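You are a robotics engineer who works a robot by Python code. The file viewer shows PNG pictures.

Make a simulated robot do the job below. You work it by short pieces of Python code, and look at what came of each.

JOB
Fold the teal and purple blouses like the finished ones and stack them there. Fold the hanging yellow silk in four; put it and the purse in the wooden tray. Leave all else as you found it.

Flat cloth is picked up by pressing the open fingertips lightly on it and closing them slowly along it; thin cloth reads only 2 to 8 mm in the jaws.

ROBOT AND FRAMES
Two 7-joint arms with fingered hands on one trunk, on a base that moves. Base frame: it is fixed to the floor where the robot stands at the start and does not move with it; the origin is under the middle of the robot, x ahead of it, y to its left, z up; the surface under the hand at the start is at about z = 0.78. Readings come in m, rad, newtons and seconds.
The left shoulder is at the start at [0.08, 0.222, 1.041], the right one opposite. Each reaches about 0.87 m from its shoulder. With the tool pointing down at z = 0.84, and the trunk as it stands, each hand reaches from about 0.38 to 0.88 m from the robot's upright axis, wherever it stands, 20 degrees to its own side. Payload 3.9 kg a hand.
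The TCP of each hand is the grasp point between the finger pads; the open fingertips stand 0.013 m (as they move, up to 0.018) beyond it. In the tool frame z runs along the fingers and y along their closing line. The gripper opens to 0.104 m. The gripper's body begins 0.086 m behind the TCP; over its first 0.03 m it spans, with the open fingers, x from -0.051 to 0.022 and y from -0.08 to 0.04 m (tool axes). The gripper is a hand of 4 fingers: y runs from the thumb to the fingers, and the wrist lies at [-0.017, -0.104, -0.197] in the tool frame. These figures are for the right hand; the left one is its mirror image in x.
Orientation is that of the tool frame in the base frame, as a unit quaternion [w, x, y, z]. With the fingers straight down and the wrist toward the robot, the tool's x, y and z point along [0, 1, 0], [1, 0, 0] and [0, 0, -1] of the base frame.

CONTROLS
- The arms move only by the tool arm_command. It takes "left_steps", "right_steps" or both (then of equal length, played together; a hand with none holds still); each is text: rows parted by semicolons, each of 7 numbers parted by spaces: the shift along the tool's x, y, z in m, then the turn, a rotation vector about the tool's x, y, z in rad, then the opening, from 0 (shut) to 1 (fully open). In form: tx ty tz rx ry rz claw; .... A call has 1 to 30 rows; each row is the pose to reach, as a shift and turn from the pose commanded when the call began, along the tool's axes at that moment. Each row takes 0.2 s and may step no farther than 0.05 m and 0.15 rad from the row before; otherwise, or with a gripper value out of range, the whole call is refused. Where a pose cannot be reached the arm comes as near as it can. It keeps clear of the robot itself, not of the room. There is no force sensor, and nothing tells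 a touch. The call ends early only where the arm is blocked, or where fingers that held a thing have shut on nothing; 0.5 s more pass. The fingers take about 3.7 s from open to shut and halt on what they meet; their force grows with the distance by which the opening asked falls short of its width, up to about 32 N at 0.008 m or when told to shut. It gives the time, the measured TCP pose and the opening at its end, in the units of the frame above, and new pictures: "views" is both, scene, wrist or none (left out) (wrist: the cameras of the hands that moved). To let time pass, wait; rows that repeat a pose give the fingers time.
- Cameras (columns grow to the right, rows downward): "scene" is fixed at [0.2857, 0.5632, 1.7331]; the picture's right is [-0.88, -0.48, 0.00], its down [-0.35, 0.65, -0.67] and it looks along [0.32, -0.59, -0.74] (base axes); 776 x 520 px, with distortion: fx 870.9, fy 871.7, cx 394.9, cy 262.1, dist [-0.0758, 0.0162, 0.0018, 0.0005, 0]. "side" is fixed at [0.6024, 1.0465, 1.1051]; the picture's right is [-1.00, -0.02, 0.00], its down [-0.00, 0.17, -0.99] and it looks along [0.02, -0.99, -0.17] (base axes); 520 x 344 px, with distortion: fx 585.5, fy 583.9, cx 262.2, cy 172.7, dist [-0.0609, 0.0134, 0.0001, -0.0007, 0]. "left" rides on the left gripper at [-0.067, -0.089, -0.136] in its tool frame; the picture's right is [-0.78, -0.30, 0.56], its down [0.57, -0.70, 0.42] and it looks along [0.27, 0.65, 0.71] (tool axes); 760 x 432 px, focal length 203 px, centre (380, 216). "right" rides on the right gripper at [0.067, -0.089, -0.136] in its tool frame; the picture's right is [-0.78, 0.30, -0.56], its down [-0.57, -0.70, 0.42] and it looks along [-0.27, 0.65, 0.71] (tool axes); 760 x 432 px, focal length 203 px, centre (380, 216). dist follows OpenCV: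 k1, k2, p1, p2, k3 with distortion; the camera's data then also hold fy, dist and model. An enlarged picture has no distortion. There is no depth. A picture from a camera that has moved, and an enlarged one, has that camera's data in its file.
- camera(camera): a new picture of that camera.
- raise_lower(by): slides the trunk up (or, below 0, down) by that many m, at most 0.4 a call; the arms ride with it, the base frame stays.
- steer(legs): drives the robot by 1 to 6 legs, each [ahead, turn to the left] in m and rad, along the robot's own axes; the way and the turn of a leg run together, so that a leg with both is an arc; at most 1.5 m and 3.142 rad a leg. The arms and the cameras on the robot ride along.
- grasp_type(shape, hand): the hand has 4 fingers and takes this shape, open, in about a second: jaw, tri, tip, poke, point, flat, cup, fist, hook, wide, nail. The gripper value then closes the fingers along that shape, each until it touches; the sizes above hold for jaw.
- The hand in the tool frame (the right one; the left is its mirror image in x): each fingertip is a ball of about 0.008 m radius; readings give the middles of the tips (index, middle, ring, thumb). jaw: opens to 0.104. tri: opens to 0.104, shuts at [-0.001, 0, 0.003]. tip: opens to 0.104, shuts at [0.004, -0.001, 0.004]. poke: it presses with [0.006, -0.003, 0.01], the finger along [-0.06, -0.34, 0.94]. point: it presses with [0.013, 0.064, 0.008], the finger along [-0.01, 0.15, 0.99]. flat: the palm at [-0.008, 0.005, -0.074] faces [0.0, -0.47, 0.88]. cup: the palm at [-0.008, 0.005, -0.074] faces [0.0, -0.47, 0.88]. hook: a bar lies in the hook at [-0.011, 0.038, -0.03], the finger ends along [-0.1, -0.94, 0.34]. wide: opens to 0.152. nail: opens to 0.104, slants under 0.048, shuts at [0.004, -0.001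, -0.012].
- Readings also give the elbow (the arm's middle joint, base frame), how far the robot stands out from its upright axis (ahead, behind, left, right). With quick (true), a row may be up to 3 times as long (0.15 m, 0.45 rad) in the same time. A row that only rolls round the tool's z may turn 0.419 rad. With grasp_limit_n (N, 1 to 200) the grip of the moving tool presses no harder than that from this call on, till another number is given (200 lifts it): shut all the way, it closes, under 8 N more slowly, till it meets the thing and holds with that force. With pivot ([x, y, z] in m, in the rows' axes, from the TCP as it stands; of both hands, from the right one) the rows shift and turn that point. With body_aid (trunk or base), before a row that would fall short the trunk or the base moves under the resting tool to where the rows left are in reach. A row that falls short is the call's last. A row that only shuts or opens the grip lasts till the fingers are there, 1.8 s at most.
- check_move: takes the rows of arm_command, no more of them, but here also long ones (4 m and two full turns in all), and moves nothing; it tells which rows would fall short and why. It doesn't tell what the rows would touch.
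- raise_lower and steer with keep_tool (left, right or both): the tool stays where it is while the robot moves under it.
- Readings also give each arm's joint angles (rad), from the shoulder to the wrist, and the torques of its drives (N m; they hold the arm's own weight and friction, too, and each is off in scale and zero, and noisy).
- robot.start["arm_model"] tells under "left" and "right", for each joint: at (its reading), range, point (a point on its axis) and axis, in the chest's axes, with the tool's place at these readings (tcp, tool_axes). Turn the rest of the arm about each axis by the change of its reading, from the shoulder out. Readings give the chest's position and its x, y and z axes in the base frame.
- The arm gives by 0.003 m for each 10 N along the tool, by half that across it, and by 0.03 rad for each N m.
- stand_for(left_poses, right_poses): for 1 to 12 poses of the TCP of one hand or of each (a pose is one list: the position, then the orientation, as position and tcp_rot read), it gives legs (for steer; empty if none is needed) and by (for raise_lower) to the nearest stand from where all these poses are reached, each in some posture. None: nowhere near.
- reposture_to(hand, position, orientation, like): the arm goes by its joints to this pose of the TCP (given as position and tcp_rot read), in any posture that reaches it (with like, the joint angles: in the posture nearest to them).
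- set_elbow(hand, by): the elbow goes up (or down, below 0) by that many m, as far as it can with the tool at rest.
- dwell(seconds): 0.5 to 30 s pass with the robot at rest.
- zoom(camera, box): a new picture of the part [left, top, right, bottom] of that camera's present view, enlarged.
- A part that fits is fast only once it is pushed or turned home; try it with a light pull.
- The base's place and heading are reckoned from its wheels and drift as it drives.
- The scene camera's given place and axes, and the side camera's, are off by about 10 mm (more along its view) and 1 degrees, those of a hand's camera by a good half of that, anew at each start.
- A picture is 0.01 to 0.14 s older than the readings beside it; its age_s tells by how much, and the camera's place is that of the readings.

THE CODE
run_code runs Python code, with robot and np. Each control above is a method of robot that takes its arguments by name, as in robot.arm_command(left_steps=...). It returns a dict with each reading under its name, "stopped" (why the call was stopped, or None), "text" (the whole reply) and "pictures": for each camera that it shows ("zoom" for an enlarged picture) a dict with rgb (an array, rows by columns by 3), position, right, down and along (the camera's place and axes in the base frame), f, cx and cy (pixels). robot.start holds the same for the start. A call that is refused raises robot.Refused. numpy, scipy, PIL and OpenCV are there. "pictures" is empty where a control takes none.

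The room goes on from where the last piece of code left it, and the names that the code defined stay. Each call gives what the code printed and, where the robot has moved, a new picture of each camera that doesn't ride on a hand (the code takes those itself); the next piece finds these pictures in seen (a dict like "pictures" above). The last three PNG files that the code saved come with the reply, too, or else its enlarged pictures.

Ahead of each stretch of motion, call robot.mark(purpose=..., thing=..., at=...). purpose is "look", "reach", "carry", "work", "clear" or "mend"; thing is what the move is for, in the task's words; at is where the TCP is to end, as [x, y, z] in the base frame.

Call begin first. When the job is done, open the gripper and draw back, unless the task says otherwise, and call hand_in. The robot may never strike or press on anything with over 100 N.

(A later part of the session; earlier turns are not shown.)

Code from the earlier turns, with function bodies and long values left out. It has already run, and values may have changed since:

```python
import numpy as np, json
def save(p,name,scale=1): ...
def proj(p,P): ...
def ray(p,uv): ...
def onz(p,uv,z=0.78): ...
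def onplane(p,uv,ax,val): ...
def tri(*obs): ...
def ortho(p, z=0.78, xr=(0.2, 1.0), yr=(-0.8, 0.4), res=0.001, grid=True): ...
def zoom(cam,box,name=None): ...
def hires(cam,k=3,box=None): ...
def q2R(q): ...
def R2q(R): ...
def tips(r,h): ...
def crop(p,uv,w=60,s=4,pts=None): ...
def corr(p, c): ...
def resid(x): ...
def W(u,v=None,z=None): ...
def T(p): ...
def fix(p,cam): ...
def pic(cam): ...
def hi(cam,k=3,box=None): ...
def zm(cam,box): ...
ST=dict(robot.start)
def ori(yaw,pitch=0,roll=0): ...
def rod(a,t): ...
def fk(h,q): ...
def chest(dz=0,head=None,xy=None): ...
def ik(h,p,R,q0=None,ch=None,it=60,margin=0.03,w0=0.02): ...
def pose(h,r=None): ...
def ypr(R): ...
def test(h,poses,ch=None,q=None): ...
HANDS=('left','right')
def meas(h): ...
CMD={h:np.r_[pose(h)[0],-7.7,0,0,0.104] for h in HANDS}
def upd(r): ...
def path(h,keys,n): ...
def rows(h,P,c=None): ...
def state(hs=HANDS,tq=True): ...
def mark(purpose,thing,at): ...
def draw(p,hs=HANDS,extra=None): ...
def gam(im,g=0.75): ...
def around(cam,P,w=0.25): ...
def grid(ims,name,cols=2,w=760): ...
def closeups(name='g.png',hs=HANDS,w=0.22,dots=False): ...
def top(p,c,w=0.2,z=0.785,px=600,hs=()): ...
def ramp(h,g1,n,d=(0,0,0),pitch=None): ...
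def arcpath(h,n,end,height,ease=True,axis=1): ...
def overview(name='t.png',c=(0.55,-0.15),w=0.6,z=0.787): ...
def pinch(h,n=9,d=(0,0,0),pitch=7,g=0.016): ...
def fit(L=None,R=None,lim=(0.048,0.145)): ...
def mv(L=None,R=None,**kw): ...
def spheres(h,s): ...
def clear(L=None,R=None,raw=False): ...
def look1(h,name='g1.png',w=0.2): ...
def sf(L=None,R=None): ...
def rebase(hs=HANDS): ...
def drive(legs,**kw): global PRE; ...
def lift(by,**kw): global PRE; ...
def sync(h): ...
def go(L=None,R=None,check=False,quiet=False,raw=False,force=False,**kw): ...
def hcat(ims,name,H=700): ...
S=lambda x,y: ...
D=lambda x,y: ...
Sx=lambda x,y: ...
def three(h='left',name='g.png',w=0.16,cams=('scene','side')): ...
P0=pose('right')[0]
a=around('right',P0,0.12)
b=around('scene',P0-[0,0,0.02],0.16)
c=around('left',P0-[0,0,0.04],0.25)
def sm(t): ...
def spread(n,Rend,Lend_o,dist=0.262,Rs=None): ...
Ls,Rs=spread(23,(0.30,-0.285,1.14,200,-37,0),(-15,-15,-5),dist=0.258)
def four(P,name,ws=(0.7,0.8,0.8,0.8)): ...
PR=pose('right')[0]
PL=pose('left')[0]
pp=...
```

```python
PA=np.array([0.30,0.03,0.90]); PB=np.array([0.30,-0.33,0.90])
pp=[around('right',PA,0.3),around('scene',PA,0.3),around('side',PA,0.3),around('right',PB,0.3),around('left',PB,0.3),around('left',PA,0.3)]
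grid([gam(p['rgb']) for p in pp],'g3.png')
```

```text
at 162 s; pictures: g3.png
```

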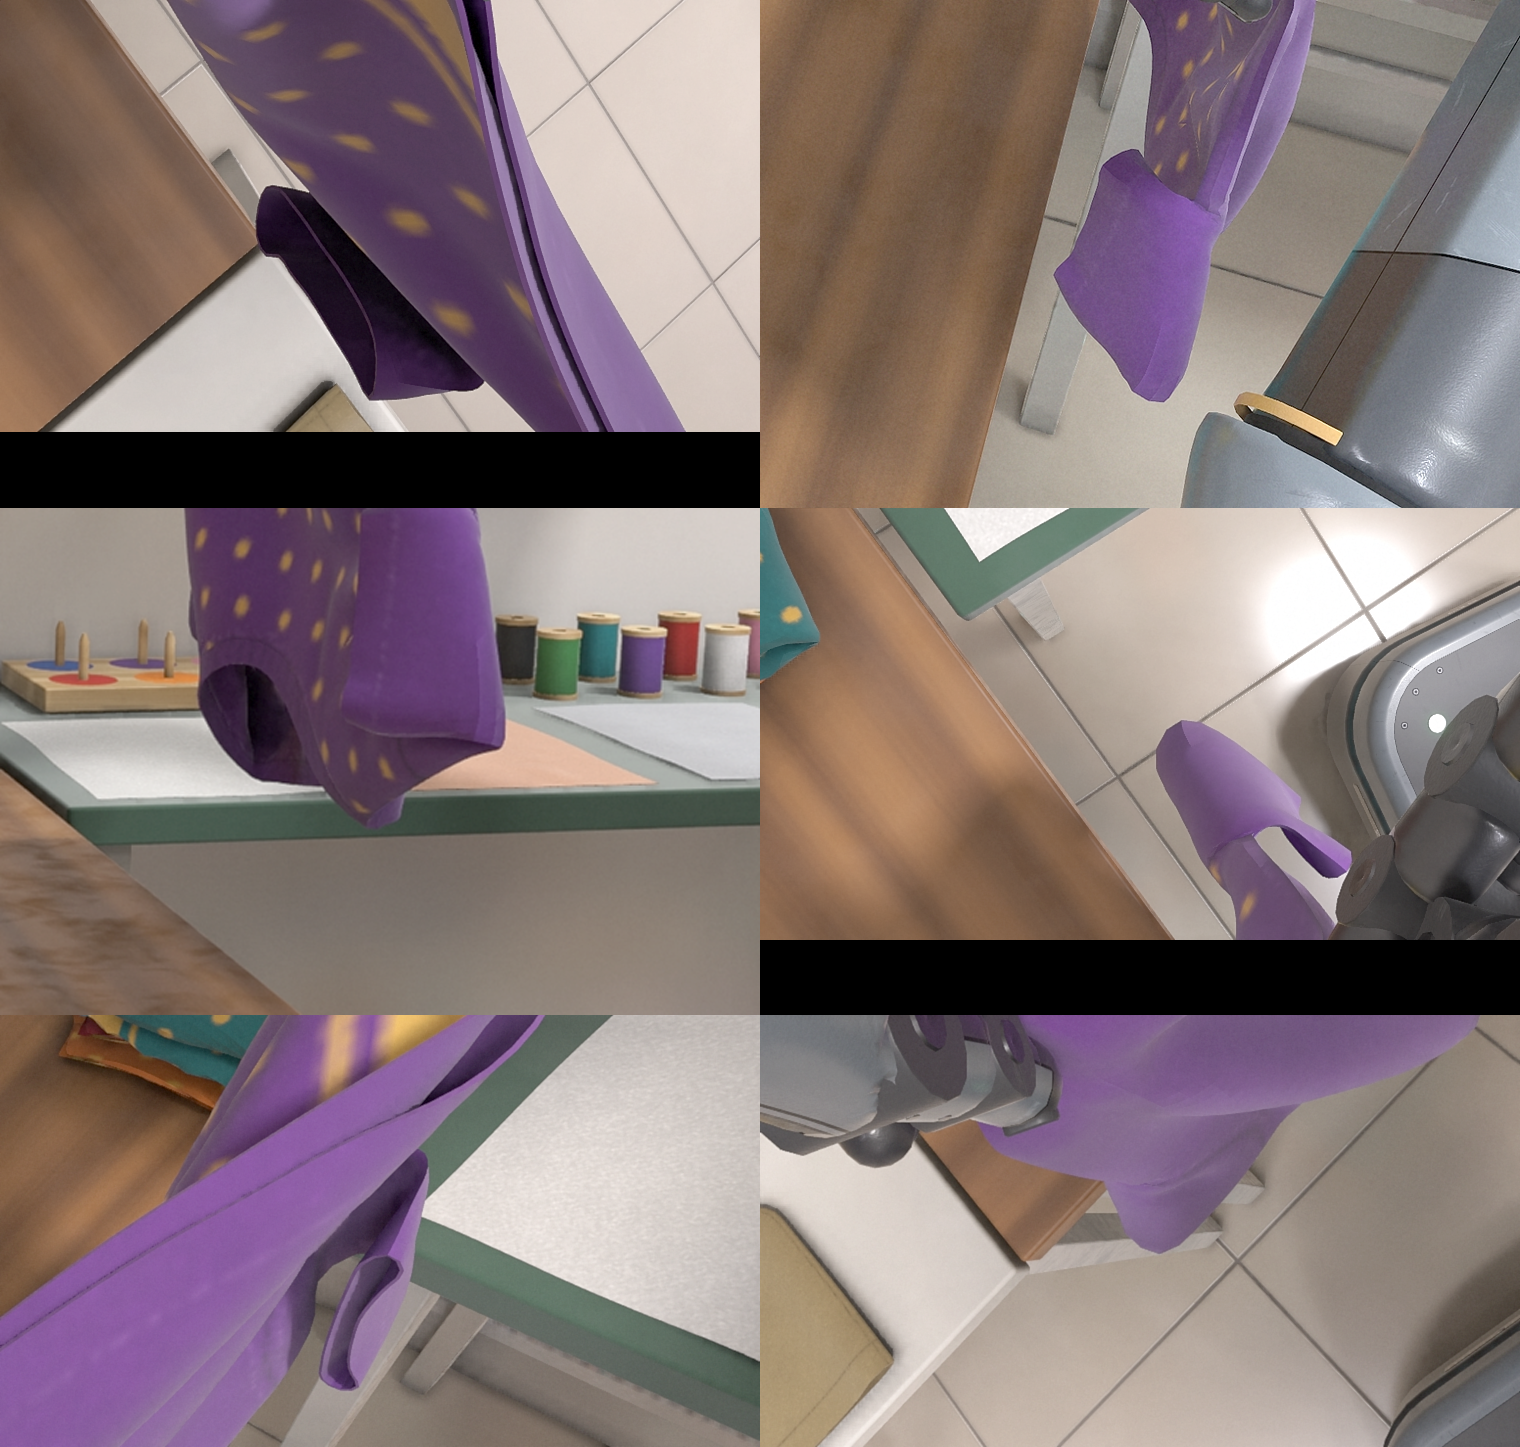

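```python
print('bottom',onz(pp[2],((378)*520/760,(828-508)*520/760),0.83), tri((pp[2],(378*520/760,320*520/760)),(pp[1],((1155-760)*776/760,400*776/760))))
for dz in (-0.09,):
  for x in (0.02,0.05):
    ch=chest(dz,xy=T([x,0,0])[:2]); print('x',x)
    test('right',[((0.44,-0.30,1.05),(200,-37,0)),((0.52,-0.30,0.965),(200,-37,0)),((0.62,-0.30,0.87),(200,-37,0)),((0.69,-0.30,0.81),(200,-40,0)),((0.69,-0.25,0.85),(220,-40,0)),((0.69,-0.20,0.805),(240,-37,0))],ch)
    test('left',[((0.44,-0.04,1.05),(-15,-15,-5)),((0.52,-0.04,0.965),(-15,-15,-5)),((0.62,-0.04,0.87),(-10,-15,-5)),((0.69,-0.04,0.81),(-10,-15,-5)),((0.69,-0.09,0.85),(30,-25,0)),((0.69,-0.135,0.805),(70,-37,0))],ch)
```

```text
bottom [ 0.26975428 -0.14364136  0.83      ] (array([ 0.3069, -0.0103,  0.8584]), array([0.0186, 0.0186]))
x 0.02
r (0.44, -0.3, 1.05) (200, -37, 0) e 0.000 [-0.79  2.19  1.37  2.05  2.24 -1.7  -2.72] elb [ 0.1  -0.47  1.21] wr [ 0.4  -0.3   1.27]
r (0.52, -0.3, 0.965) (200, -37, 0) e 0.000 [-0.96  2.41  1.24  1.89  2.12 -1.45 -2.81] elb [ 0.16 -0.44  1.21] wr [ 0.48 -0.3   1.18]
r (0.62, -0.3, 0.87) (200, -37, 0) e 0.110 [-1.12  2.54  1.15  1.54  2.11 -1.23 -2.95] elb [ 0.2  -0.43  1.19] wr [ 0.55 -0.38  1.14]
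r (0.69, -0.3, 0.81) (200, -40, 0) e 0.238 [-1.12  2.54  1.06  1.37  2.17 -1.02 -2.97] elb [ 0.2  -0.43  1.19] wr [ 0.55 -0.45  1.14]
r (0.69, -0.25, 0.85) (220, -40, 0) e 0.273 [-1.12  2.54  1.24  1.4   2.11 -1.14 -2.97] elb [ 0.2  -0.43  1.2 ] wr [ 0.55 -0.4   1.19]
r (0.69, -0.2, 0.805) (240, -37, 0) e 0.369 [-1.12  2.54  1.27  1.46  2.09 -1.1  -2.97] elb [ 0.2  -0.43  1.2 ] wr [ 0.55 -0.38  1.19]
l (0.44, -0.04, 1.05) (-15, -15, -5) e 0.000 [ 1.41  0.9  -0.64  2.24  1.59 -1.89  1.46] elb [0.4  0.31 1.09] wr [0.4  0.01 1.26]
l (0.52, -0.04, 0.965) (-15, -15, -5) e 0.000 [ 1.19  0.83 -0.74  2.11  1.27 -1.78  1.25] elb [0.4  0.31 1.03] wr [0.48 0.01 1.18]
l (0.62, -0.04, 0.87) (-10, -15, -5) e 0.000 [ 1.09  0.71 -0.86  1.78  1.02 -1.59  1.09] elb [0.4  0.29 0.98] wr [0.58 0.   1.08]
l (0.69, -0.04, 0.81) (-10, -15, -5) e 0.000 [ 1.12  0.59 -0.94  1.43  0.98 -1.4   0.92] elb [0.41 0.26 0.97] wr [0.65 0.   1.02]
l (0.69, -0.09, 0.85) (30, -25, 0) e 0.000 [ 1.35  0.31 -0.93  1.03  1.01 -1.73  1.51] elb [0.42 0.16 1.01] wr [ 0.67 -0.08  1.07]
l (0.69, -0.135, 0.805) (70, -37, 0) e 0.000 [ 1.33  0.15 -0.82  0.8   1.03 -1.7   2.13] elb [0.41 0.12 1.  ] wr [ 0.69 -0.1   1.03]
x 0.05
r (0.44, -0.3, 1.05) (200, -37, 0) e 0.000 [-0.75  2.11  1.39  2.15  2.27 -1.73 -2.67] elb [ 0.11 -0.48  1.2 ] wr [ 0.4  -0.3   1.27]
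r (0.52, -0.3, 0.965) (200, -37, 0) e 0.000 [-0.93  2.32  1.24  2.01  2.12 -1.46 -2.76] elb [ 0.17 -0.46  1.21] wr [ 0.48 -0.3   1.18]
r (0.62, -0.3, 0.87) (200, -37, 0) e 0.066 [-1.12  2.54  1.16  1.66  2.07 -1.22 -2.88] elb [ 0.23 -0.43  1.19] wr [ 0.56 -0.34  1.12]
r (0.69, -0.3, 0.81) (200, -40, 0) e 0.190 [-1.12  2.54  1.04  1.47  2.13 -1.01 -2.97] elb [ 0.23 -0.43  1.19] wr [ 0.58 -0.42  1.12]
r (0.69, -0.25, 0.85) (220, -40, 0) e 0.226 [-1.12  2.54  1.22  1.5   2.08 -1.14 -2.97] elb [ 0.23 -0.43  1.19] wr [ 0.58 -0.38  1.17]
r (0.69, -0.2, 0.805) (240, -37, 0) e 0.326 [-1.12  2.54  1.25  1.56  2.05 -1.08 -2.97] elb [ 0.23 -0.43  1.2 ] wr [ 0.57 -0.36  1.17]
l (0.44, -0.04, 1.05) (-15, -15, -5) e 0.000 [ 1.41  0.92 -0.61  2.33  1.65 -1.9   1.54] elb [0.43 0.32 1.1 ] wr [0.4  0.01 1.26]
l (0.52, -0.04, 0.965) (-15, -15, -5) e 0.000 [ 1.18  0.87 -0.73  2.22  1.3  -1.79  1.32] elb [0.43 0.32 1.03] wr [0.48 0.01 1.18]
l (0.62, -0.04, 0.87) (-10, -15, -5) e 0.000 [ 1.06  0.77 -0.87  1.91  1.03 -1.61  1.16] elb [0.43 0.3  0.98] wr [0.58 0.   1.08]
l (0.69, -0.04, 0.81) (-10, -15, -5) e 0.000 [ 1.08  0.67 -0.95  1.59  0.97 -1.43  1.  ] elb [0.43 0.28 0.97] wr [0.65 0.   1.02]
l (0.69, -0.09, 0.85) (30, -25, 0) e 0.000 [ 1.28  0.39 -0.93  1.26  1.02 -1.79  1.61] elb [0.45 0.18 1.  ] wr [ 0.67 -0.08  1.07]
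l (0.69, -0.135, 0.805) (70, -37, 0) e 0.000 [ 1.21  0.24 -0.82  1.09  1.03 -1.77  2.25] elb [0.44 0.15 0.97] wr [ 0.69 -0.1   1.02]
at 162 s; pictures: none, as the robot has not moved
```

```python
def track(h,wps,ch,q=None,n=5):
    q=np.array(ST[h+'_joint angles']) if q is None else q; worst=0; mm=9; out=[]
    for a,b in zip(wps[:-1],wps[1:]):
        for i in range(1,n+1):
            s=np.array(a)+(np.array(b)-np.array(a))*i/n
            q,e,pts=ik(h,s[:3],ori(*s[3:6]),q,ch); worst=max(worst,e)
        out.append((q.copy(),pts.copy()))
    return worst,out
for x in (0.03,0.08):
  for dz in (-0.09,-0.15,-0.21):
    ch=chest(dz,xy=T([x,0,0])[:2]); du=x+0.116
    for yaw,pitch,roll in [(200,-37,0),(190,-55,0),(180,-70,0),(200,-60,20),(200,-60,-20)]:
        w,o=track('right',[(0.30+du,-0.30,1.14+dz,200,-37,0),(0.58,-0.30,0.90,(200+yaw)/2,(pitch-37)/2,roll/2),(0.69,-0.30,0.815,yaw,pitch,roll),(0.685,-0.20,0.815,yaw,pitch,roll)],ch)
        print(x,dz,(yaw,pitch,roll),'%.3f'%w,o[1][0].round(2),o[2][0].round(2),o[2][1][3].round(2))
```

```text
0.03 -0.09 (200, -37, 0) 0.264 [-1.12  2.54  1.07  1.37  2.17 -1.09 -2.97] [-1.12  2.54  1.16  1.5   2.09 -1.07 -2.79] [ 0.21 -0.43  1.19]
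0.03 -0.09 (190, -55, 0) 0.206 [-1.12  2.54  0.98  1.61  1.93 -0.7  -2.65] [-1.12  2.54  1.07  1.73  1.74 -0.73 -2.33] [ 0.21 -0.43  1.19]
0.03 -0.09 (180, -70, 0) 0.196 [-1.12  2.54  0.83  1.79  1.2  -0.45 -1.83] [-1.12  2.54  0.94  1.88  1.06 -0.59 -1.57] [ 0.21 -0.43  1.19]
0.03 -0.09 (200, -60, 20) 0.215 [-1.12  2.54  0.88  1.78  1.27 -0.67 -2.34] [-1.12  2.54  0.99  1.87  1.2  -0.8  -2.12] [ 0.21 -0.43  1.19]
0.03 -0.09 (200, -60, -20) 0.202 [-1.12  2.54  1.16  1.45  2.49 -0.76 -2.97] [-1.12  2.54  1.11  1.58  2.41 -0.61 -2.97] [ 0.21 -0.43  1.19]
0.03 -0.15 (200, -37, 0) 0.241 [-1.12  2.54  1.17  1.32  2.15 -1.24 -2.97] [-1.12  2.54  1.25  1.46  2.1  -1.22 -2.8 ] [ 0.21 -0.43  1.14]
0.03 -0.15 (190, -55, 0) 0.174 [-1.12  2.54  1.09  1.57  1.96 -0.87 -2.69] [-1.12  2.54  1.19  1.7   1.81 -0.89 -2.41] [ 0.21 -0.43  1.13]
0.03 -0.15 (180, -70, 0) 0.152 [-1.12  2.54  0.97  1.79  1.41 -0.61 -2.06] [-1.12  2.54  1.08  1.88  1.27 -0.72 -1.78] [ 0.21 -0.43  1.13]
0.03 -0.15 (200, -60, 20) 0.175 [-1.12  2.54  1.01  1.77  1.41 -0.81 -2.5 ] [-1.12  2.54  1.12  1.85  1.34 -0.92 -2.28] [ 0.21 -0.43  1.13]
0.03 -0.15 (200, -60, -20) 0.155 [-1.12  2.54  1.21  1.4   2.47 -0.89 -2.97] [-1.12  2.54  1.18  1.55  2.4  -0.75 -2.97] [ 0.21 -0.43  1.13]
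0.03 -0.21 (200, -37, 0) 0.230 [-1.12  2.54  1.28  1.26  2.13 -1.4  -2.97] [-1.12  2.54  1.36  1.39  2.1  -1.37 -2.81] [ 0.21 -0.43  1.08]
0.03 -0.21 (190, -55, 0) 0.154 [-1.12  2.54  1.21  1.53  1.97 -1.03 -2.73] [-1.12  2.54  1.31  1.65  1.87 -1.04 -2.46] [ 0.21 -0.43  1.08]
0.03 -0.21 (180, -70, 0) 0.121 [-1.12  2.54  1.11  1.77  1.55 -0.76 -2.2 ] [-1.12  2.54  1.21  1.85  1.42 -0.85 -1.94] [ 0.21 -0.43  1.07]
0.03 -0.21 (200, -60, 20) 0.148 [-1.12  2.54  1.14  1.74  1.51 -0.95 -2.63] [-1.12  2.54  1.25  1.82  1.44 -1.05 -2.41] [ 0.21 -0.43  1.08]
0.03 -0.21 (200, -60, -20) 0.121 [-1.12  2.54  1.28  1.35  2.44 -1.02 -2.97] [-1.12  2.54  1.26  1.5   2.38 -0.89 -2.97] [ 0.21 -0.43  1.08]
0.08 -0.09 (200, -37, 0) 0.205 [-1.12  2.54  1.06  1.54  2.11 -1.08 -2.94] [-1.12  2.54  1.17  1.66  2.04 -1.07 -2.69] [ 0.26 -0.44  1.19]
0.08 -0.09 (190, -55, 0) 0.149 [-1.12  2.54  0.97  1.8   1.79 -0.71 -2.51] [-1.12  2.54  1.07  1.9   1.63 -0.75 -2.2 ] [ 0.26 -0.44  1.19]
0.08 -0.09 (180, -70, 0) 0.145 [-1.12  2.54  0.8   1.96  1.03 -0.51 -1.69] [-1.12  2.54  0.93  2.03  0.96 -0.66 -1.48] [ 0.26 -0.44  1.19]
0.08 -0.09 (200, -60, 20) 0.165 [-1.12  2.54  0.86  1.95  1.16 -0.72 -2.23] [-1.12  2.54  0.99  2.02  1.12 -0.86 -2.03] [ 0.26 -0.44  1.19]
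0.08 -0.09 (200, -60, -20) 0.117 [-1.12  2.54  1.08  1.64  2.41 -0.69 -2.97] [-1.12  2.54  1.04  1.75  2.34 -0.55 -2.97] [ 0.26 -0.44  1.19]
0.08 -0.15 (200, -37, 0) 0.180 [-1.12  2.54  1.17  1.5   2.11 -1.24 -2.94] [-1.12  2.54  1.28  1.62  2.06 -1.23 -2.71] [ 0.26 -0.44  1.14]
0.08 -0.15 (190, -55, 0) 0.112 [-1.12  2.54  1.09  1.78  1.85 -0.87 -2.57] [-1.12  2.54  1.2   1.87  1.73 -0.91 -2.29] [ 0.26 -0.44  1.13]
0.08 -0.15 (180, -70, 0) 0.096 [-1.12  2.54  0.95  1.99  1.27 -0.65 -1.92] [-1.12  2.54  1.08  2.04  1.18 -0.78 -1.68] [ 0.26 -0.44  1.13]
0.08 -0.15 (200, -60, 20) 0.122 [-1.12  2.54  1.    1.96  1.31 -0.86 -2.4 ] [-1.12  2.54  1.13  2.01  1.28 -0.98 -2.19] [ 0.26 -0.44  1.13]
0.08 -0.15 (200, -60, -20) 0.070 [-1.12  2.53  1.14  1.62  2.39 -0.82 -2.97] [-1.12  2.54  1.15  1.75  2.31 -0.7  -2.91] [ 0.26 -0.44  1.13]
0.08 -0.21 (200, -37, 0) 0.167 [-1.12  2.54  1.29  1.45  2.11 -1.4  -2.95] [-1.12  2.54  1.39  1.56  2.08 -1.38 -2.72] [ 0.26 -0.43  1.08]
0.08 -0.21 (190, -55, 0) 0.089 [-1.12  2.54  1.23  1.74  1.9  -1.04 -2.61] [-1.12  2.54  1.33  1.83  1.81 -1.06 -2.36] [ 0.26 -0.43  1.08]
0.08 -0.21 (180, -70, 0) 0.061 [-1.01  2.49  1.01  1.99  1.47 -0.76 -2.08] [-1.12  2.54  1.23  2.02  1.35 -0.9  -1.84] [ 0.26 -0.44  1.08]
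0.08 -0.21 (200, -60, 20) 0.091 [-1.06  2.54  1.08  1.95  1.46 -0.97 -2.52] [-1.12  2.54  1.27  1.99  1.4  -1.1  -2.32] [ 0.26 -0.44  1.08]
0.08 -0.21 (200, -60, -20) 0.044 [-1.12  2.49  1.24  1.59  2.38 -0.97 -2.97] [-1.12  2.54  1.27  1.71  2.3  -0.86 -2.86] [ 0.26 -0.44  1.08]
at 162 s; pictures: none, as the robot has not moved
```

```python
q0=np.array(ST['right_joint angles']); c,A=chest()
def fkT(h,q,ch=None):
    c,A=ch or chest(); x,Rx,pts,axs=fk(h,q); return A@x+c,A@Rx,(A@pts.T).T+c
p0,R0_,pts0=fkT('right',q0); print(p0,pts0.round(3))
rng=np.random.default_rng(0); sols=[]
for i in range(150):
    s=np.array([rng.uniform(-0.5,2.9),rng.uniform(0.3,1.5),rng.uniform(-2.2,1.2),2.1,rng.uniform(1,2.7),-1.7,-2.6])
    q,e,pts=ik('right',p0,R0_,s)
    if e<1e-3 and q[1]<1.57:
        dev=np.array([fkT('right',q0+(q-q0)*t)[0]-p0 for t in np.linspace(0,1,21)]); j=np.linalg.norm(dev,axis=1).argmax()
        sols.append((q[0],q,dev[j],pts[3]))
sols.sort(key=lambda s:s[0])
for s in sols[::max(1,len(sols)//10)]: print(s[1].round(2),'dev',s[2].round(3),'elb',s[3].round(2))
print('flipped family')
sols=[]
for i in range(60):
    s=np.array([rng.uniform(-1.1,1),rng.uniform(1.6,2.5),rng.uniform(-0.5,2.2),2.1,rng.uniform(1,2.7),-1.7,-2.6])
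    q,e,pts=ik('right',p0,R0_,s)
    if e<1e-3 and q[1]>1.57: sols.append((q[0],q,pts[3]))
sols.sort(key=lambda s:s[0])
for s in sols[::max(1,len(sols)//8)]: print(s[1].round(2),'elb',s[2].round(2))
```

```text
[ 0.29940425 -0.28447014  1.14022184] [[-0.065 -0.145  1.138]
 [-0.088 -0.211  1.143]
 [-0.081 -0.286  1.184]
 [-0.038 -0.454  1.293]
 [ 0.053 -0.397  1.327]
 [ 0.26  -0.281  1.36 ]
 [ 0.26  -0.281  1.305]]
[ 1.15  1.53 -0.42  2.21  2.12 -1.98 -2.51] dev [-0.028 -0.086  0.015] elb [ 0.02 -0.49  1.21]
[ 1.15  1.53 -0.42  2.21  2.12 -1.98 -2.51] dev [-0.028 -0.086  0.015] elb [ 0.02 -0.49  1.21]
[ 1.15  1.53 -0.42  2.21  2.12 -1.98 -2.51] dev [-0.028 -0.086  0.015] elb [ 0.02 -0.49  1.21]
[ 1.15  1.53 -0.42  2.21  2.12 -1.98 -2.51] dev [-0.028 -0.086  0.015] elb [ 0.02 -0.49  1.21]
[ 1.15  1.53 -0.42  2.21  2.12 -1.98 -2.51] dev [-0.028 -0.086  0.015] elb [ 0.02 -0.49  1.21]
[ 1.15  1.53 -0.42  2.21  2.12 -1.98 -2.51] dev [-0.028 -0.086  0.015] elb [ 0.02 -0.49  1.21]
[ 1.15  1.53 -0.42  2.21  2.12 -1.98 -2.51] dev [-0.028 -0.086  0.015] elb [ 0.02 -0.49  1.21]
[ 1.15  1.53 -0.42  2.21  2.12 -1.98 -2.51] dev [-0.028 -0.086  0.015] elb [ 0.02 -0.49  1.21]
[ 1.15  1.53 -0.42  2.21  2.12 -1.98 -2.51] dev [-0.028 -0.086  0.015] elb [ 0.02 -0.49  1.21]
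[ 1.15  1.54 -0.42  2.21  2.12 -1.97 -2.51] dev [-0.028 -0.086  0.015] elb [ 0.02 -0.49  1.21]
[ 1.16  1.54 -0.44  2.21  2.12 -1.97 -2.51] dev [-0.028 -0.085  0.015] elb [ 0.02 -0.49  1.21]
[ 1.2   1.57 -0.48  2.21  2.13 -1.95 -2.52] dev [-0.026 -0.083  0.015] elb [ 0.01 -0.49  1.22]
flipped family
[-1.09  2.15  1.69  2.07  2.18 -1.76 -2.68] elb [-0.03 -0.46  1.28]
[-0.91  2.15  1.51  2.07  2.22 -1.73 -2.7 ] elb [-0.03 -0.46  1.29]
[-0.68  2.17  1.27  2.07  2.26 -1.69 -2.73] elb [-0.04 -0.45  1.3 ]
[-0.54  2.19  1.12  2.07  2.3  -1.67 -2.75] elb [-0.04 -0.45  1.31]
[-0.39  2.22  0.96  2.07  2.34 -1.63 -2.78] elb [-0.05 -0.44  1.32]
[-0.08  2.35  0.61  2.07  2.46 -1.53 -2.88] elb [-0.06 -0.41  1.35]
[-0.05  2.38  0.56  2.07  2.49 -1.51 -2.9 ] elb [-0.07 -0.4   1.36]
[-0.03  2.4   0.54  2.07  2.5  -1.5  -2.91] elb [-0.07 -0.4   1.36]
at 162 s; pictures: none, as the robot has not moved
```

```python
def chk(L=None,R=None,raw=False):
    K={h:k for h,k in zip(HANDS,(L,R)) if k is not None}
    if raw: P={h:np.array(k,float) for h,k in K.items()}; n=len(next(iter(P.values())))
    else:
        n=int(round(max(k[-1][0] for k in K.values())/0.2)); P={h:path(h,k,n) for h,k in K.items()}
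    idx=np.unique(np.linspace(0,n-1,min(n,30)).round().astype(int))
    return robot.check_move(**{h+'_steps':rows(h,P[h][idx])[0] for h in P})['text'].split('\n')[0]
print('direct',chk(R=[(2,0.33,-0.29,1.05),(5,0.48,-0.29,0.88)]))
for V in [(0.28,-0.33,1.10),(0.27,-0.36,1.10),(0.24,-0.33,1.08),(0.22,-0.29,1.06),(0.20,-0.29,1.06),(0.24,-0.36,1.05),(0.28,-0.36,1.0),(0.26,-0.30,0.98)]:
    print(V,chk(R=[(1.4,*V),(2.6,V[0]+0.02,V[1],V[2]-0.1),(5.6,0.48,-0.29,0.88)])[:230])
```

```text
direct right hand would fall short: row 19, 20, 21, 22, 23, 24, 25 (row 19: joint 1, 2 at its end (1 is at the shoulder); short by 0.015 m and 0.0 rad; another posture of the arm reaches the last pose; with body_aid the robot looks for a place from which the rows are in reach)
(0.28, -0.33, 1.1) right hand would fall short: row 22, 23, 24, 25, 26, 27, 28 (row 22: joint 1, 2 at its end (1 is at the shoulder); short by 0.008 m and 0.0 rad; another posture of the arm reaches the last pose; with body_aid the robot looks for a
(0.27, -0.36, 1.1) every row is in reach
(0.24, -0.33, 1.08) every row is in reach
(0.22, -0.29, 1.06) right hand would fall short: row 9, 10, 11, 12, 13, 23, 24, 25, 26, 27, 28 (row 9: joint 1, 4 at its end (1 is at the shoulder); short by 0.011 m and 0.0 rad; another posture of the arm reaches the last pose; with body_aid the rob
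(0.2, -0.29, 1.06) right hand would fall short: row 7, 8, 9, 10, 11, 12, 13, 14, 15, 23, 24, 25, 26, 27, 28 (row 7: joint 1, 4 at its end (1 is at the shoulder); short by 0.01 m and 0.0 rad; another posture of the arm reaches the last pose; with bod
(0.24, -0.36, 1.05) every row is in reach
(0.28, -0.36, 1.0) right hand would fall short: row 22, 23, 24, 25, 26, 27, 28 (row 22: joint 1, 2 at its end (1 is at the shoulder); short by 0.016 m and 0.0 rad; another posture of the arm reaches the last pose; with body_aid the robot looks for a
(0.26, -0.3, 0.98) right hand would fall short: row 22, 23, 24, 25, 26, 27, 28 (row 22: joint 1, 2 at its end (1 is at the shoulder); short by 0.019 m and 0.0 rad; another posture of the arm reaches the last pose; with body_aid the robot looks for a
at 162 s; pictures: scene, side
```

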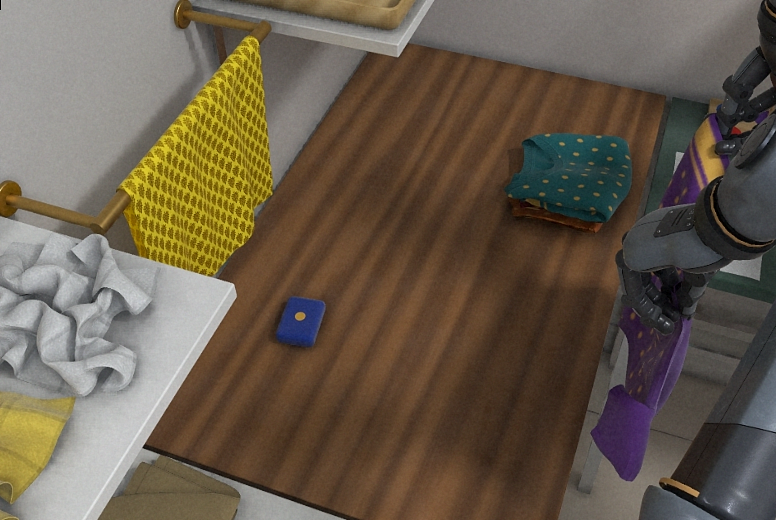

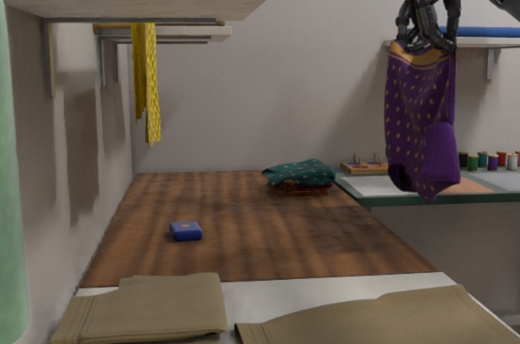

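```python
def both(keys,dv=0.252):
    return [(k[0],k[1],k[2]+dv)+tuple(k[3:4]) for k in keys],keys
for V,V2 in [((0.255,-0.345,1.12),(0.255,-0.335,1.06)),((0.25,-0.34,1.11),(0.25,-0.33,1.05)),((0.245,-0.34,1.10),(0.26,-0.33,1.04)),((0.24,-0.35,1.11),(0.25,-0.335,1.05)),((0.26,-0.355,1.11),(0.265,-0.34,1.05))]:
    L,R=both([(1.2,*V),(2.0,*V2),(3.0,0.31,-0.28,1.045),(6,0.46,-0.28,0.88)])
    print(V,V2,chk(L,R)[:200])
```

```text
(0.255, -0.345, 1.12) (0.255, -0.335, 1.06) right hand would fall short: row 24, 25, 26, 27, 28, 29, 30 (row 24: joint 1, 2 at its end (1 is at the shoulder); short by 0.006 m and 0.0 rad; another posture of the arm reaches the last pose; with 
(0.25, -0.34, 1.11) (0.25, -0.33, 1.05) right hand would fall short: row 24, 25, 26, 27, 28, 29, 30 (row 24: joint 1, 2 at its end (1 is at the shoulder); short by 0.005 m and 0.0 rad; another posture of the arm reaches the last pose; with 
(0.245, -0.34, 1.1) (0.26, -0.33, 1.04) right hand would fall short: row 25, 26, 27, 28, 29, 30 (row 25: joint 1, 2 at its end (1 is at the shoulder); short by 0.02 m and 0.0 rad; another posture of the arm reaches the last pose; with body_
(0.24, -0.35, 1.11) (0.25, -0.335, 1.05) right hand would fall short: row 24, 25, 26, 27, 28, 29, 30 (row 24: joint 1, 2 at its end (1 is at the shoulder); short by 0.005 m and 0.0 rad; another posture of the arm reaches the last pose; with 
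(0.26, -0.355, 1.11) (0.265, -0.34, 1.05) right hand would fall short: row 25, 26, 27, 28, 29, 30 (row 25: joint 1, 2 at its end (1 is at the shoulder); short by 0.02 m and 0.0 rad; another posture of the arm reaches the last pose; with body_
at 162 s; pictures: scene, side
```

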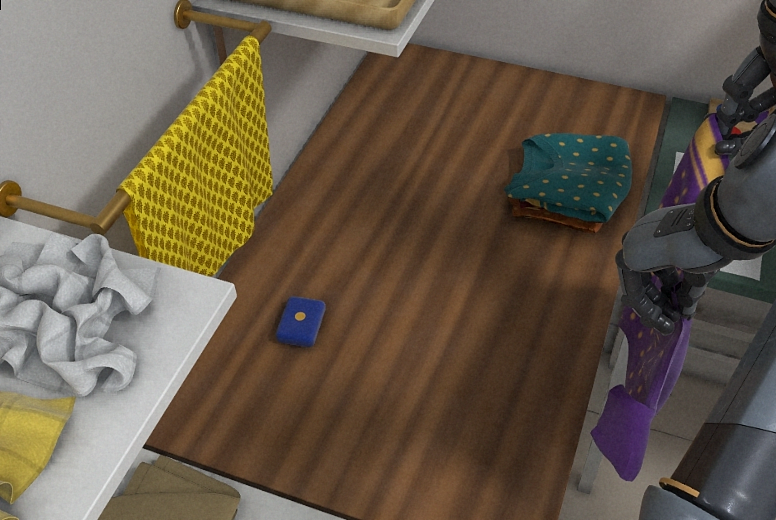

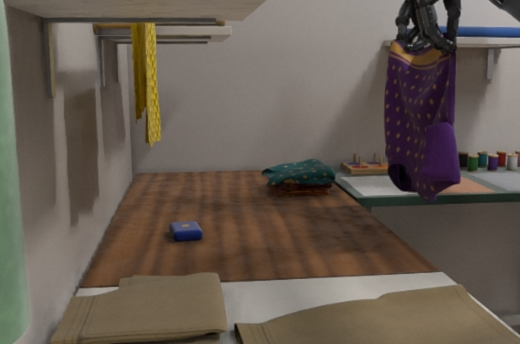

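```python
for V,V2 in [((0.245,-0.335,1.08),(0.26,-0.33,0.98)),((0.24,-0.33,1.08),(0.26,-0.33,0.98)),((0.24,-0.335,1.08),(0.25,-0.33,1.0)),((0.235,-0.34,1.07),(0.245,-0.335,1.0)),((0.24,-0.345,1.07),(0.25,-0.335,0.99)),((0.235,-0.335,1.07),(0.25,-0.325,0.97))]:
    for z3 in (1.04,0.98):
        L,R=both([(1.4,*V),(2.6,*V2),(3.6,0.31,-0.28,z3),(6,0.46,-0.28,0.88)])
        print(V,V2,z3,chk(L,R)[:140])
```

```text
(0.245, -0.335, 1.08) (0.26, -0.33, 0.98) 1.04 every row is in reach
(0.245, -0.335, 1.08) (0.26, -0.33, 0.98) 0.98 every row is in reach
(0.24, -0.33, 1.08) (0.26, -0.33, 0.98) 1.04 every row is in reach
(0.24, -0.33, 1.08) (0.26, -0.33, 0.98) 0.98 every row is in reach
(0.24, -0.335, 1.08) (0.25, -0.33, 1.0) 1.04 right hand would fall short: row 26, 27, 28, 29, 30 (row 26: joint 1, 2 at its end (1 is at the shoulder); short by 0.021 m and 0.0 rad; ano
(0.24, -0.335, 1.08) (0.25, -0.33, 1.0) 0.98 every row is in reach
(0.235, -0.34, 1.07) (0.245, -0.335, 1.0) 1.04 every row is in reach
(0.235, -0.34, 1.07) (0.245, -0.335, 1.0) 0.98 every row is in reach
(0.24, -0.345, 1.07) (0.25, -0.335, 0.99) 1.04 every row is in reach
(0.24, -0.345, 1.07) (0.25, -0.335, 0.99) 0.98 every row is in reach
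(0.235, -0.335, 1.07) (0.25, -0.325, 0.97) 1.04 right hand would fall short: row 26, 27, 28, 29, 30 (row 26: joint 1, 2 at its end (1 is at the shoulder); short by 0.021 m and 0.0 rad; ano
(0.235, -0.335, 1.07) (0.25, -0.325, 0.97) 0.98 right hand would fall short: row 25, 26, 27, 28, 29, 30 (row 25: joint 1, 2 at its end (1 is at the shoulder); short by 0.007 m and 0.0 rad;
at 162 s; pictures: scene, side
```

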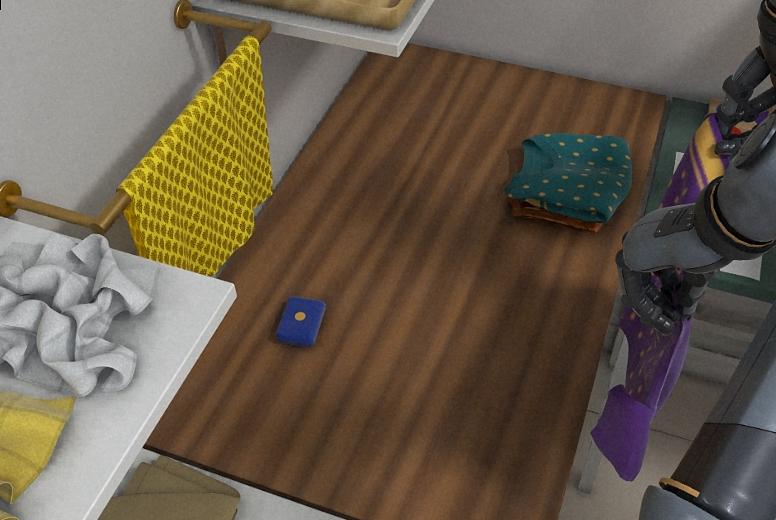

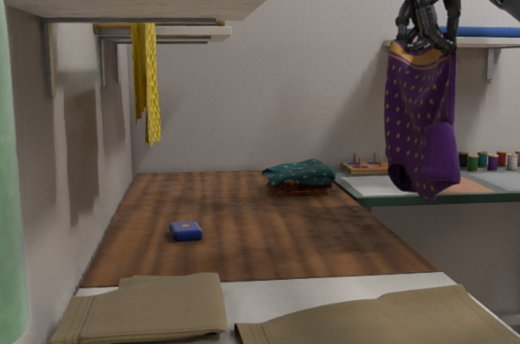

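```python
mark('carry','purple blouse',(0.26,-0.33,0.98))
L,R=both([(1.4,0.245,-0.335,1.08),(2.6,0.26,-0.33,0.98)])
go(L,R)
print(ST['right_fingertips'],ST['left_fingertips'],ST['chest position'])
L,R=both([(1.0,0.31,-0.28,1.04),(3.4,0.46,-0.28,0.88)]); print(chk(L,R))
```

```text
l pos [ 0.2582 -0.0775  0.9793] ypr [-15.4 -14.4  -5.1] gap 0.0 err [-1.8  0.5 -0.7] [-0.4  0.6 -0.1] tipz [0.9738 0.9735 0.9772 0.9768]
   q [ 1.34  0.82 -1.13  2.43  1.19 -1.62  1.72] tq [15.93, 2.66, 4.29, -0.59, -1.56, 0.15, -0.12] elb [0.28 0.31 1.14]
r pos [ 0.2592 -0.3295  0.9807] ypr [-160.1  -37.1    0. ] gap 0.0 err [-0.8  0.5  0.7] [-0.1 -0.1  0. ] tipz [0.9855 0.9683 0.9778 0.9791]
   q [-0.82  1.89  0.98  2.42  1.89 -1.43 -2.76] tq [6.04, 3.17, 5.0, -1.45, -1.28, 0.06, -0.06] elb [-0.09 -0.49  1.24]
[[0.0061, -0.0056, -0.0018], [-0.0112, 0.0128, 0.0058], [-0.0295, 0.0031, 0.0013], [-0.0046, 0.0078, -0.0039]] [[-0.007, 0.0059, 0.0048], [0.0113, 0.0037, 0.004], [0.0292, 0.0005, -0.0007], [0.0006, -0.0053, 0.0039]] [-0.1154, 0.0004, 1.1371]
every row is in reach
at 165 s; pictures: scene, side
```

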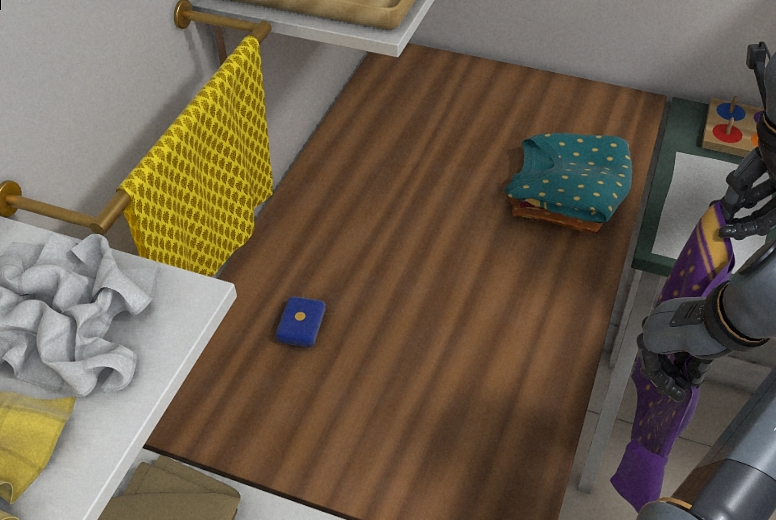

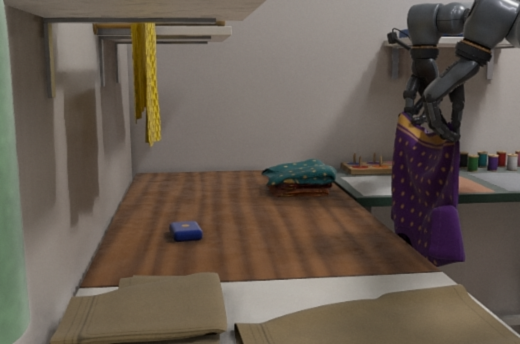

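```python
r=robot.set_elbow(hand='right',by=-0.08); upd(r); print(r['stopped']); state(); print(r['text'][:300])
```

```text
None
l pos [ 0.2583 -0.0774  0.9795] ypr [-15.4 -14.5  -5.2] gap 0.0 err [-1.7  0.6 -0.5] [-0.4  0.5 -0.2] tipz [0.974  0.9737 0.9774 0.977 ]
   q [ 1.34  0.82 -1.13  2.43  1.19 -1.62  1.72] tq [15.85, 2.96, 4.44, -0.7, -1.62, 0.14, -0.13] elb [0.28 0.31 1.14]
r pos [ 0.2592 -0.3292  0.9802] ypr [-1.598e+02 -3.710e+01 -1.000e-01] gap 0.0 err [-0.8  0.8  0.2] [ 0.2 -0.1 -0.1] tipz [0.985  0.9679 0.9774 0.9786]
   q [ 0.01  1.64  0.22  2.47  1.8  -1.65 -2.7 ] tq [6.7, 10.46, 5.32, -0.98, -1.14, 0.15, 0.05] elb [-0.08 -0.5   1.17]
time_s: 167.8
left_position: [0.2663, -0.0421, 0.9795]
left_tcp_rot: [-0.065, 0.75, 0.648, -0.117]
left_finger_gap: 0.0
left_shape: jaw
left_fingertips: [[-0.007, 0.0059, 0.0048], [0.0113, 0.0037, 0.004], [0.0292, 0.0005, -0.0007], [0.0006, -0.0053, 0.0039]]
left_joint angles: [1.337, 0.819, -1.126,
at 168 s; pictures: scene, side
```

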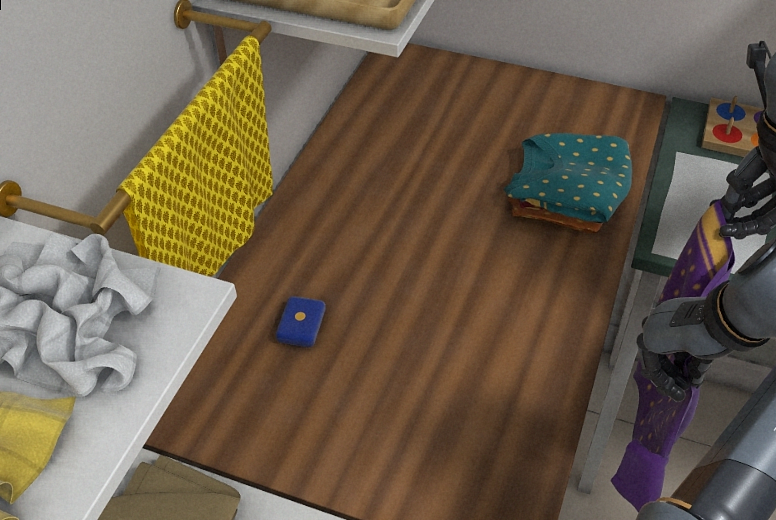

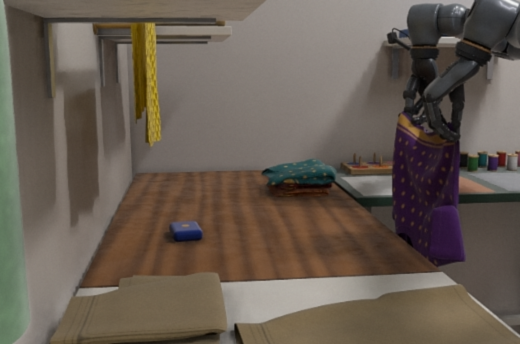

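```python
for x in (0.02,0.04,0.06):
    ch=chest(0,xy=T([x,0,0])[:2]); du=x+0.116
    for yaw,pitch,roll in [(195,-40,0),(185,-45,0)]:
        w,o=track('right',[(0.26+du,-0.33,0.98,200,-37,0),(0.28+du,-0.29,1.04,200,-37,0),(0.58,-0.29,0.90,(200+yaw)/2,(pitch-37)/2,roll/2),(0.69,-0.29,0.812,yaw,pitch,roll),(0.685,-0.19,0.812,yaw,pitch,roll)],ch)
        print(x,(yaw,pitch,roll),'%.3f'%w,o[0][0].round(2),o[2][0].round(2),o[3][0].round(2),o[2][1][3].round(2),o[2][1][5].round(2))
    w,o=track('left',[(0.26+du,-0.08,0.98,-15,-15,-5),(0.28+du,-0.03,1.04,-15,-15,-5),(0.58,-0.03,0.90,-10,-10,-5),(0.69,-0.03,0.81,-5,0,-5),(0.685,-0.13,0.81,60,-20,0)],ch)
    print('L',x,'%.3f'%w,o[0][0].round(2),o[2][0].round(2),o[3][0].round(2),o[2][1][3].round(2))
```

```text
0.02 (195, -40, 0) 0.003 [ 0.71  1.49 -0.23  2.43  1.92 -1.85 -2.47] [ 1.01  0.68 -0.94  1.26  1.17 -1.5  -2.86] [ 1.04  0.53 -0.97  1.29  1.1  -1.54 -2.69] [ 0.3  -0.38  1.05] [ 0.64 -0.29  1.03]
0.02 (185, -45, 0) 0.003 [ 0.71  1.49 -0.23  2.43  1.92 -1.85 -2.47] [ 0.96  0.71 -0.93  1.36  1.1  -1.44 -2.63] [ 1.    0.56 -0.99  1.38  1.04 -1.47 -2.45] [ 0.29 -0.4   1.04] [ 0.62 -0.28  1.02]
L 0.02 0.000 [ 1.29  1.06 -0.86  2.48  1.44 -1.66  1.55] [ 1.05  0.73 -1.29  1.59  0.62 -1.06  1.37] [ 1.34 -0.   -1.13  0.59  0.96 -1.56  2.02] [0.39 0.3  1.05]
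0.04 (195, -40, 0) 0.005 [ 0.72  1.47 -0.23  2.43  1.91 -1.86 -2.45] [ 0.96  0.74 -0.93  1.39  1.17 -1.52 -2.81] [ 1.    0.58 -0.97  1.42  1.1  -1.56 -2.63] [ 0.31 -0.4   1.04] [ 0.64 -0.29  1.03]
0.04 (185, -45, 0) 0.005 [ 0.72  1.47 -0.23  2.43  1.91 -1.86 -2.45] [ 0.91  0.76 -0.92  1.48  1.09 -1.45 -2.58] [ 0.96  0.6  -0.99  1.5   1.02 -1.5  -2.4 ] [ 0.3  -0.41  1.03] [ 0.62 -0.28  1.02]
L 0.04 0.000 [ 1.21  1.   -0.78  2.48  1.4  -1.73  1.53] [ 0.97  0.74 -1.22  1.67  0.56 -1.12  1.36] [ 1.22  0.08 -1.04  0.84  0.83 -1.66  2.09] [0.4  0.31 1.03]
0.06 (195, -40, 0) 0.006 [ 0.71  1.44 -0.22  2.44  1.9  -1.89 -2.44] [ 0.9   0.78 -0.9   1.5   1.15 -1.54 -2.76] [ 0.95  0.61 -0.96  1.52  1.09 -1.58 -2.58] [ 0.31 -0.42  1.03] [ 0.64 -0.29  1.03]
0.06 (185, -45, 0) 0.006 [ 0.71  1.44 -0.22  2.44  1.9  -1.89 -2.44] [ 0.85  0.8  -0.9   1.58  1.07 -1.47 -2.54] [ 0.91  0.63 -0.97  1.6   1.   -1.52 -2.36] [ 0.3  -0.43  1.03] [ 0.62 -0.28  1.02]
L 0.06 0.000 [ 1.13  0.95 -0.72  2.48  1.36 -1.81  1.51] [ 0.88  0.74 -1.14  1.75  0.5  -1.18  1.35] [ 1.13  0.1  -0.97  1.    0.73 -1.75  2.13] [0.41 0.31 1.02]
at 168 s; pictures: none, as the robot has not moved
```

```python
mark('carry','purple blouse',(0.42,-0.29,1.045))
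L,R=both([(1.0,0.285,-0.272,1.045)],0.262); go(L,R)
drive([[0.135,0]])
print(ST['right_fingertips'])
pp=four((0.42,-0.16,0.88),'g4.png',(0.6,0.6,0.7,0.7))
```

```text
l pos [ 0.2826 -0.0083  1.0441] ypr [-15.4 -14.6  -5.2] gap 0.0 err [-2.4  1.7 -0.9] [-0.4  0.4 -0.2] tipz [1.0386 1.0383 1.042  1.0416]
   q [ 1.31  1.09 -0.86  2.49  1.45 -1.63  1.54] tq [14.45, 3.24, 3.9, -2.31, -1.48, 0.09, -0.14] elb [0.24 0.38 1.17]
r pos [ 0.284  -0.271   1.0451] ypr [-160.2  -36.8    0. ] gap 0.0 err [-1.   1.   0.1] [-0.2  0.2  0. ] tipz [1.0499 1.0328 1.0422 1.0435]
   q [ 0.77  1.52 -0.28  2.42  1.94 -1.83 -2.47] tq [9.04, 8.39, 5.23, -1.18, -1.04, 0.12, -0.06] elb [-0.   -0.5   1.17]
None [0.0229, -0.0004, 0.008] [0.0203, 0.0005, 1.1377]
l pos [ 0.4177 -0.0271  1.0447] ypr [-15.2 -14.5  -5.1] gap 0.0 err [-2.4  1.7 -0.9] [-0.4  0.5 -0.1] tipz [1.0392 1.0389 1.0427 1.0422]
   q [ 1.31  1.08 -0.86  2.49  1.46 -1.64  1.54] tq [14.08, 2.87, 3.65, -2.09, -1.64, 0.22, -0.11] elb [0.38 0.36 1.17]
r pos [ 0.4193 -0.2895  1.046 ] ypr [-160.1  -37.    -0. ] gap 0.0 err [-1.   1.   0.1] [-0.2  0.  -0. ] tipz [1.0508 1.0337 1.0431 1.0444]
   q [ 0.77  1.52 -0.28  2.42  1.94 -1.83 -2.47] tq [9.48, 7.89, 5.16, -1.25, -1.14, 0.11, 0.01] elb [ 0.13 -0.52  1.17]
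[[0.0061, -0.0056, -0.0018], [-0.0112, 0.0128, 0.0058], [-0.0295, 0.0031, 0.0013], [-0.0046, 0.0078, -0.0039]]
at 172 s; pictures: scene, side, g4.png
```

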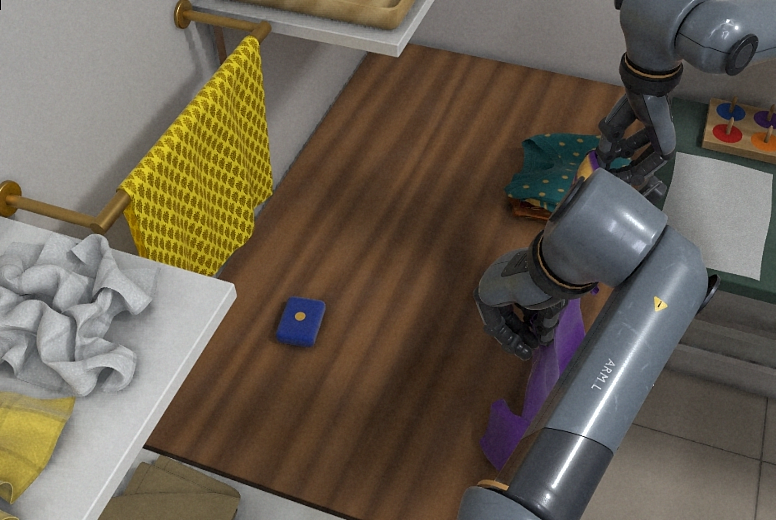

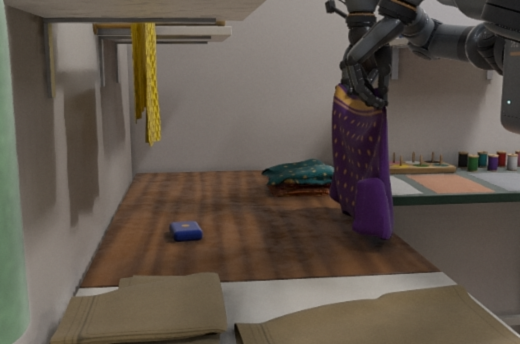

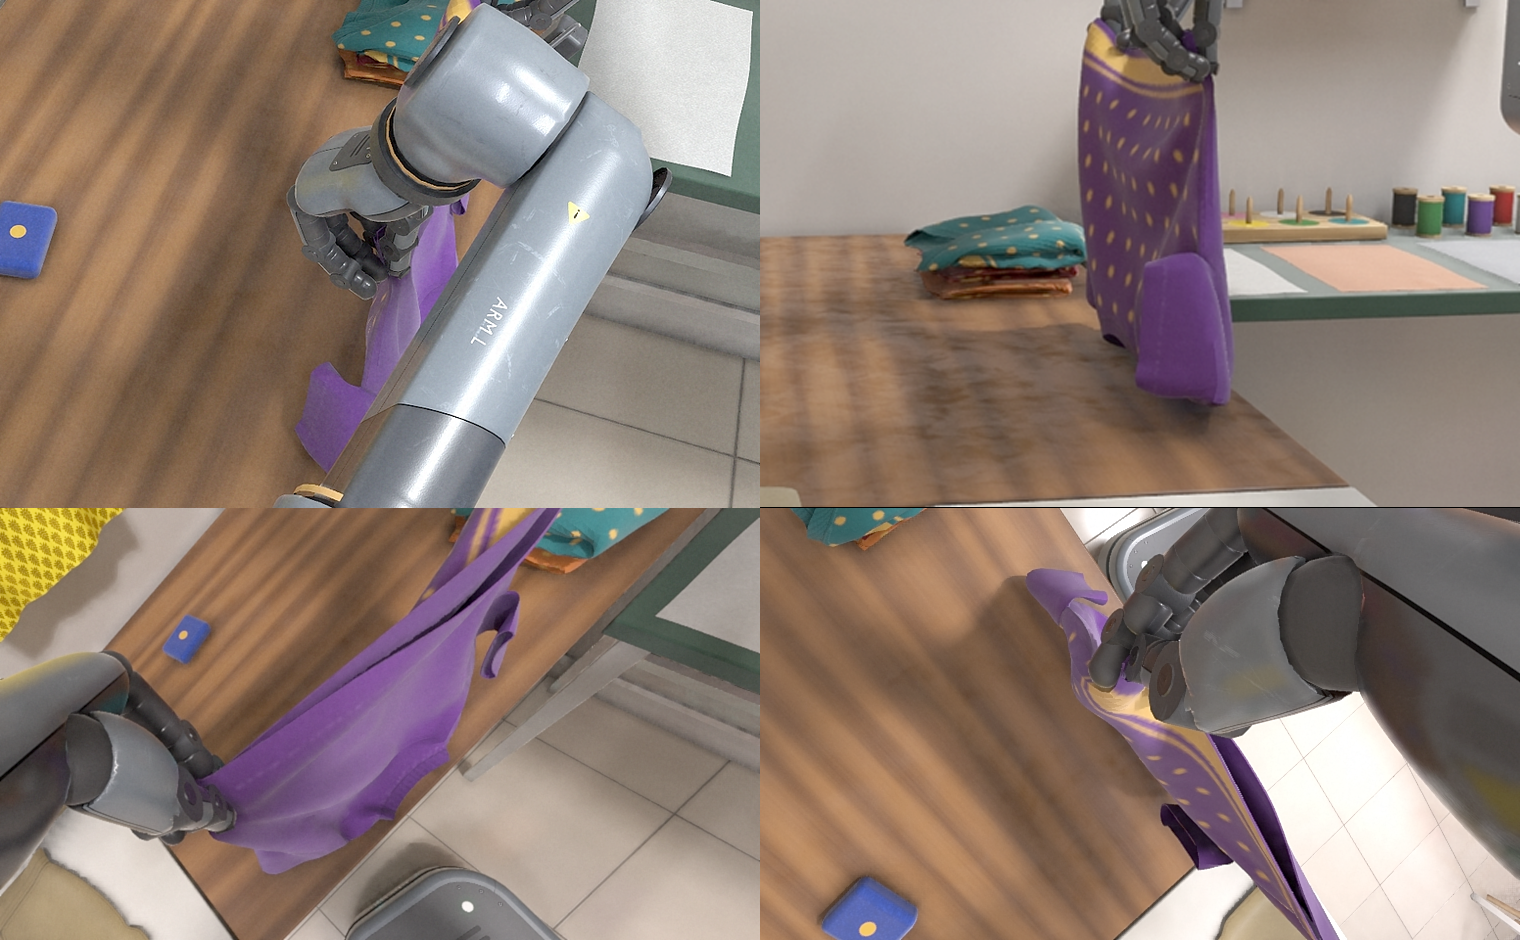

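```python
mark('carry','purple blouse',(0.688,-0.29,0.812))
R=[(1.0,0.515,-0.29,0.972,198,-38),(2.0,0.61,-0.29,0.885,194,-40),(3.0,0.688,-0.29,0.815,190,-42)]
L=[(1.0,0.515,-0.027,0.972,-12,-12,-5),(2.0,0.61,-0.026,0.885,-8,-6,-5),(3.0,0.688,-0.025,0.815,-5,0,-5)]
go(L,R)
print(ST['right_fingertips'])
pp=four((0.53,-0.16,0.79),'g5.png',(0.65,0.6,0.7,0.7))
```

```text
l pos [ 0.6879 -0.0262  0.8149] ypr [-5.4  0.4 -5. ] gap 0.0 err [-0.1 -1.2 -0.1] [-0.4  0.4  0. ] tipz [0.8108 0.8099 0.813  0.8104]
   q [ 1.06  0.76 -1.3   1.62  0.62 -1.06  1.38] tq [20.35, 5.08, 5.25, 0.74, -1.63, 0.28, -0.08] elb [0.39 0.31 1.06]
r pos [ 0.6871 -0.2898  0.8141] ypr [-169.8  -41.9    0.2] gap 0.0 err [-0.9  0.2 -0.9] [0.2 0.1 0.2] tipz [0.8203 0.8012 0.8109 0.8118]
   q [ 1.    0.74 -0.98  1.34  1.18 -1.46 -2.73] tq [18.28, 7.33, 5.82, 2.26, -1.41, 0.16, 0.07] elb [ 0.3  -0.4   1.05]
[[0.006, -0.0064, -0.0025], [-0.0112, 0.0128, 0.0058], [-0.0295, 0.0031, 0.0013], [-0.0046, 0.0078, -0.0039]]
at 175 s; pictures: scene, side, g5.png
```

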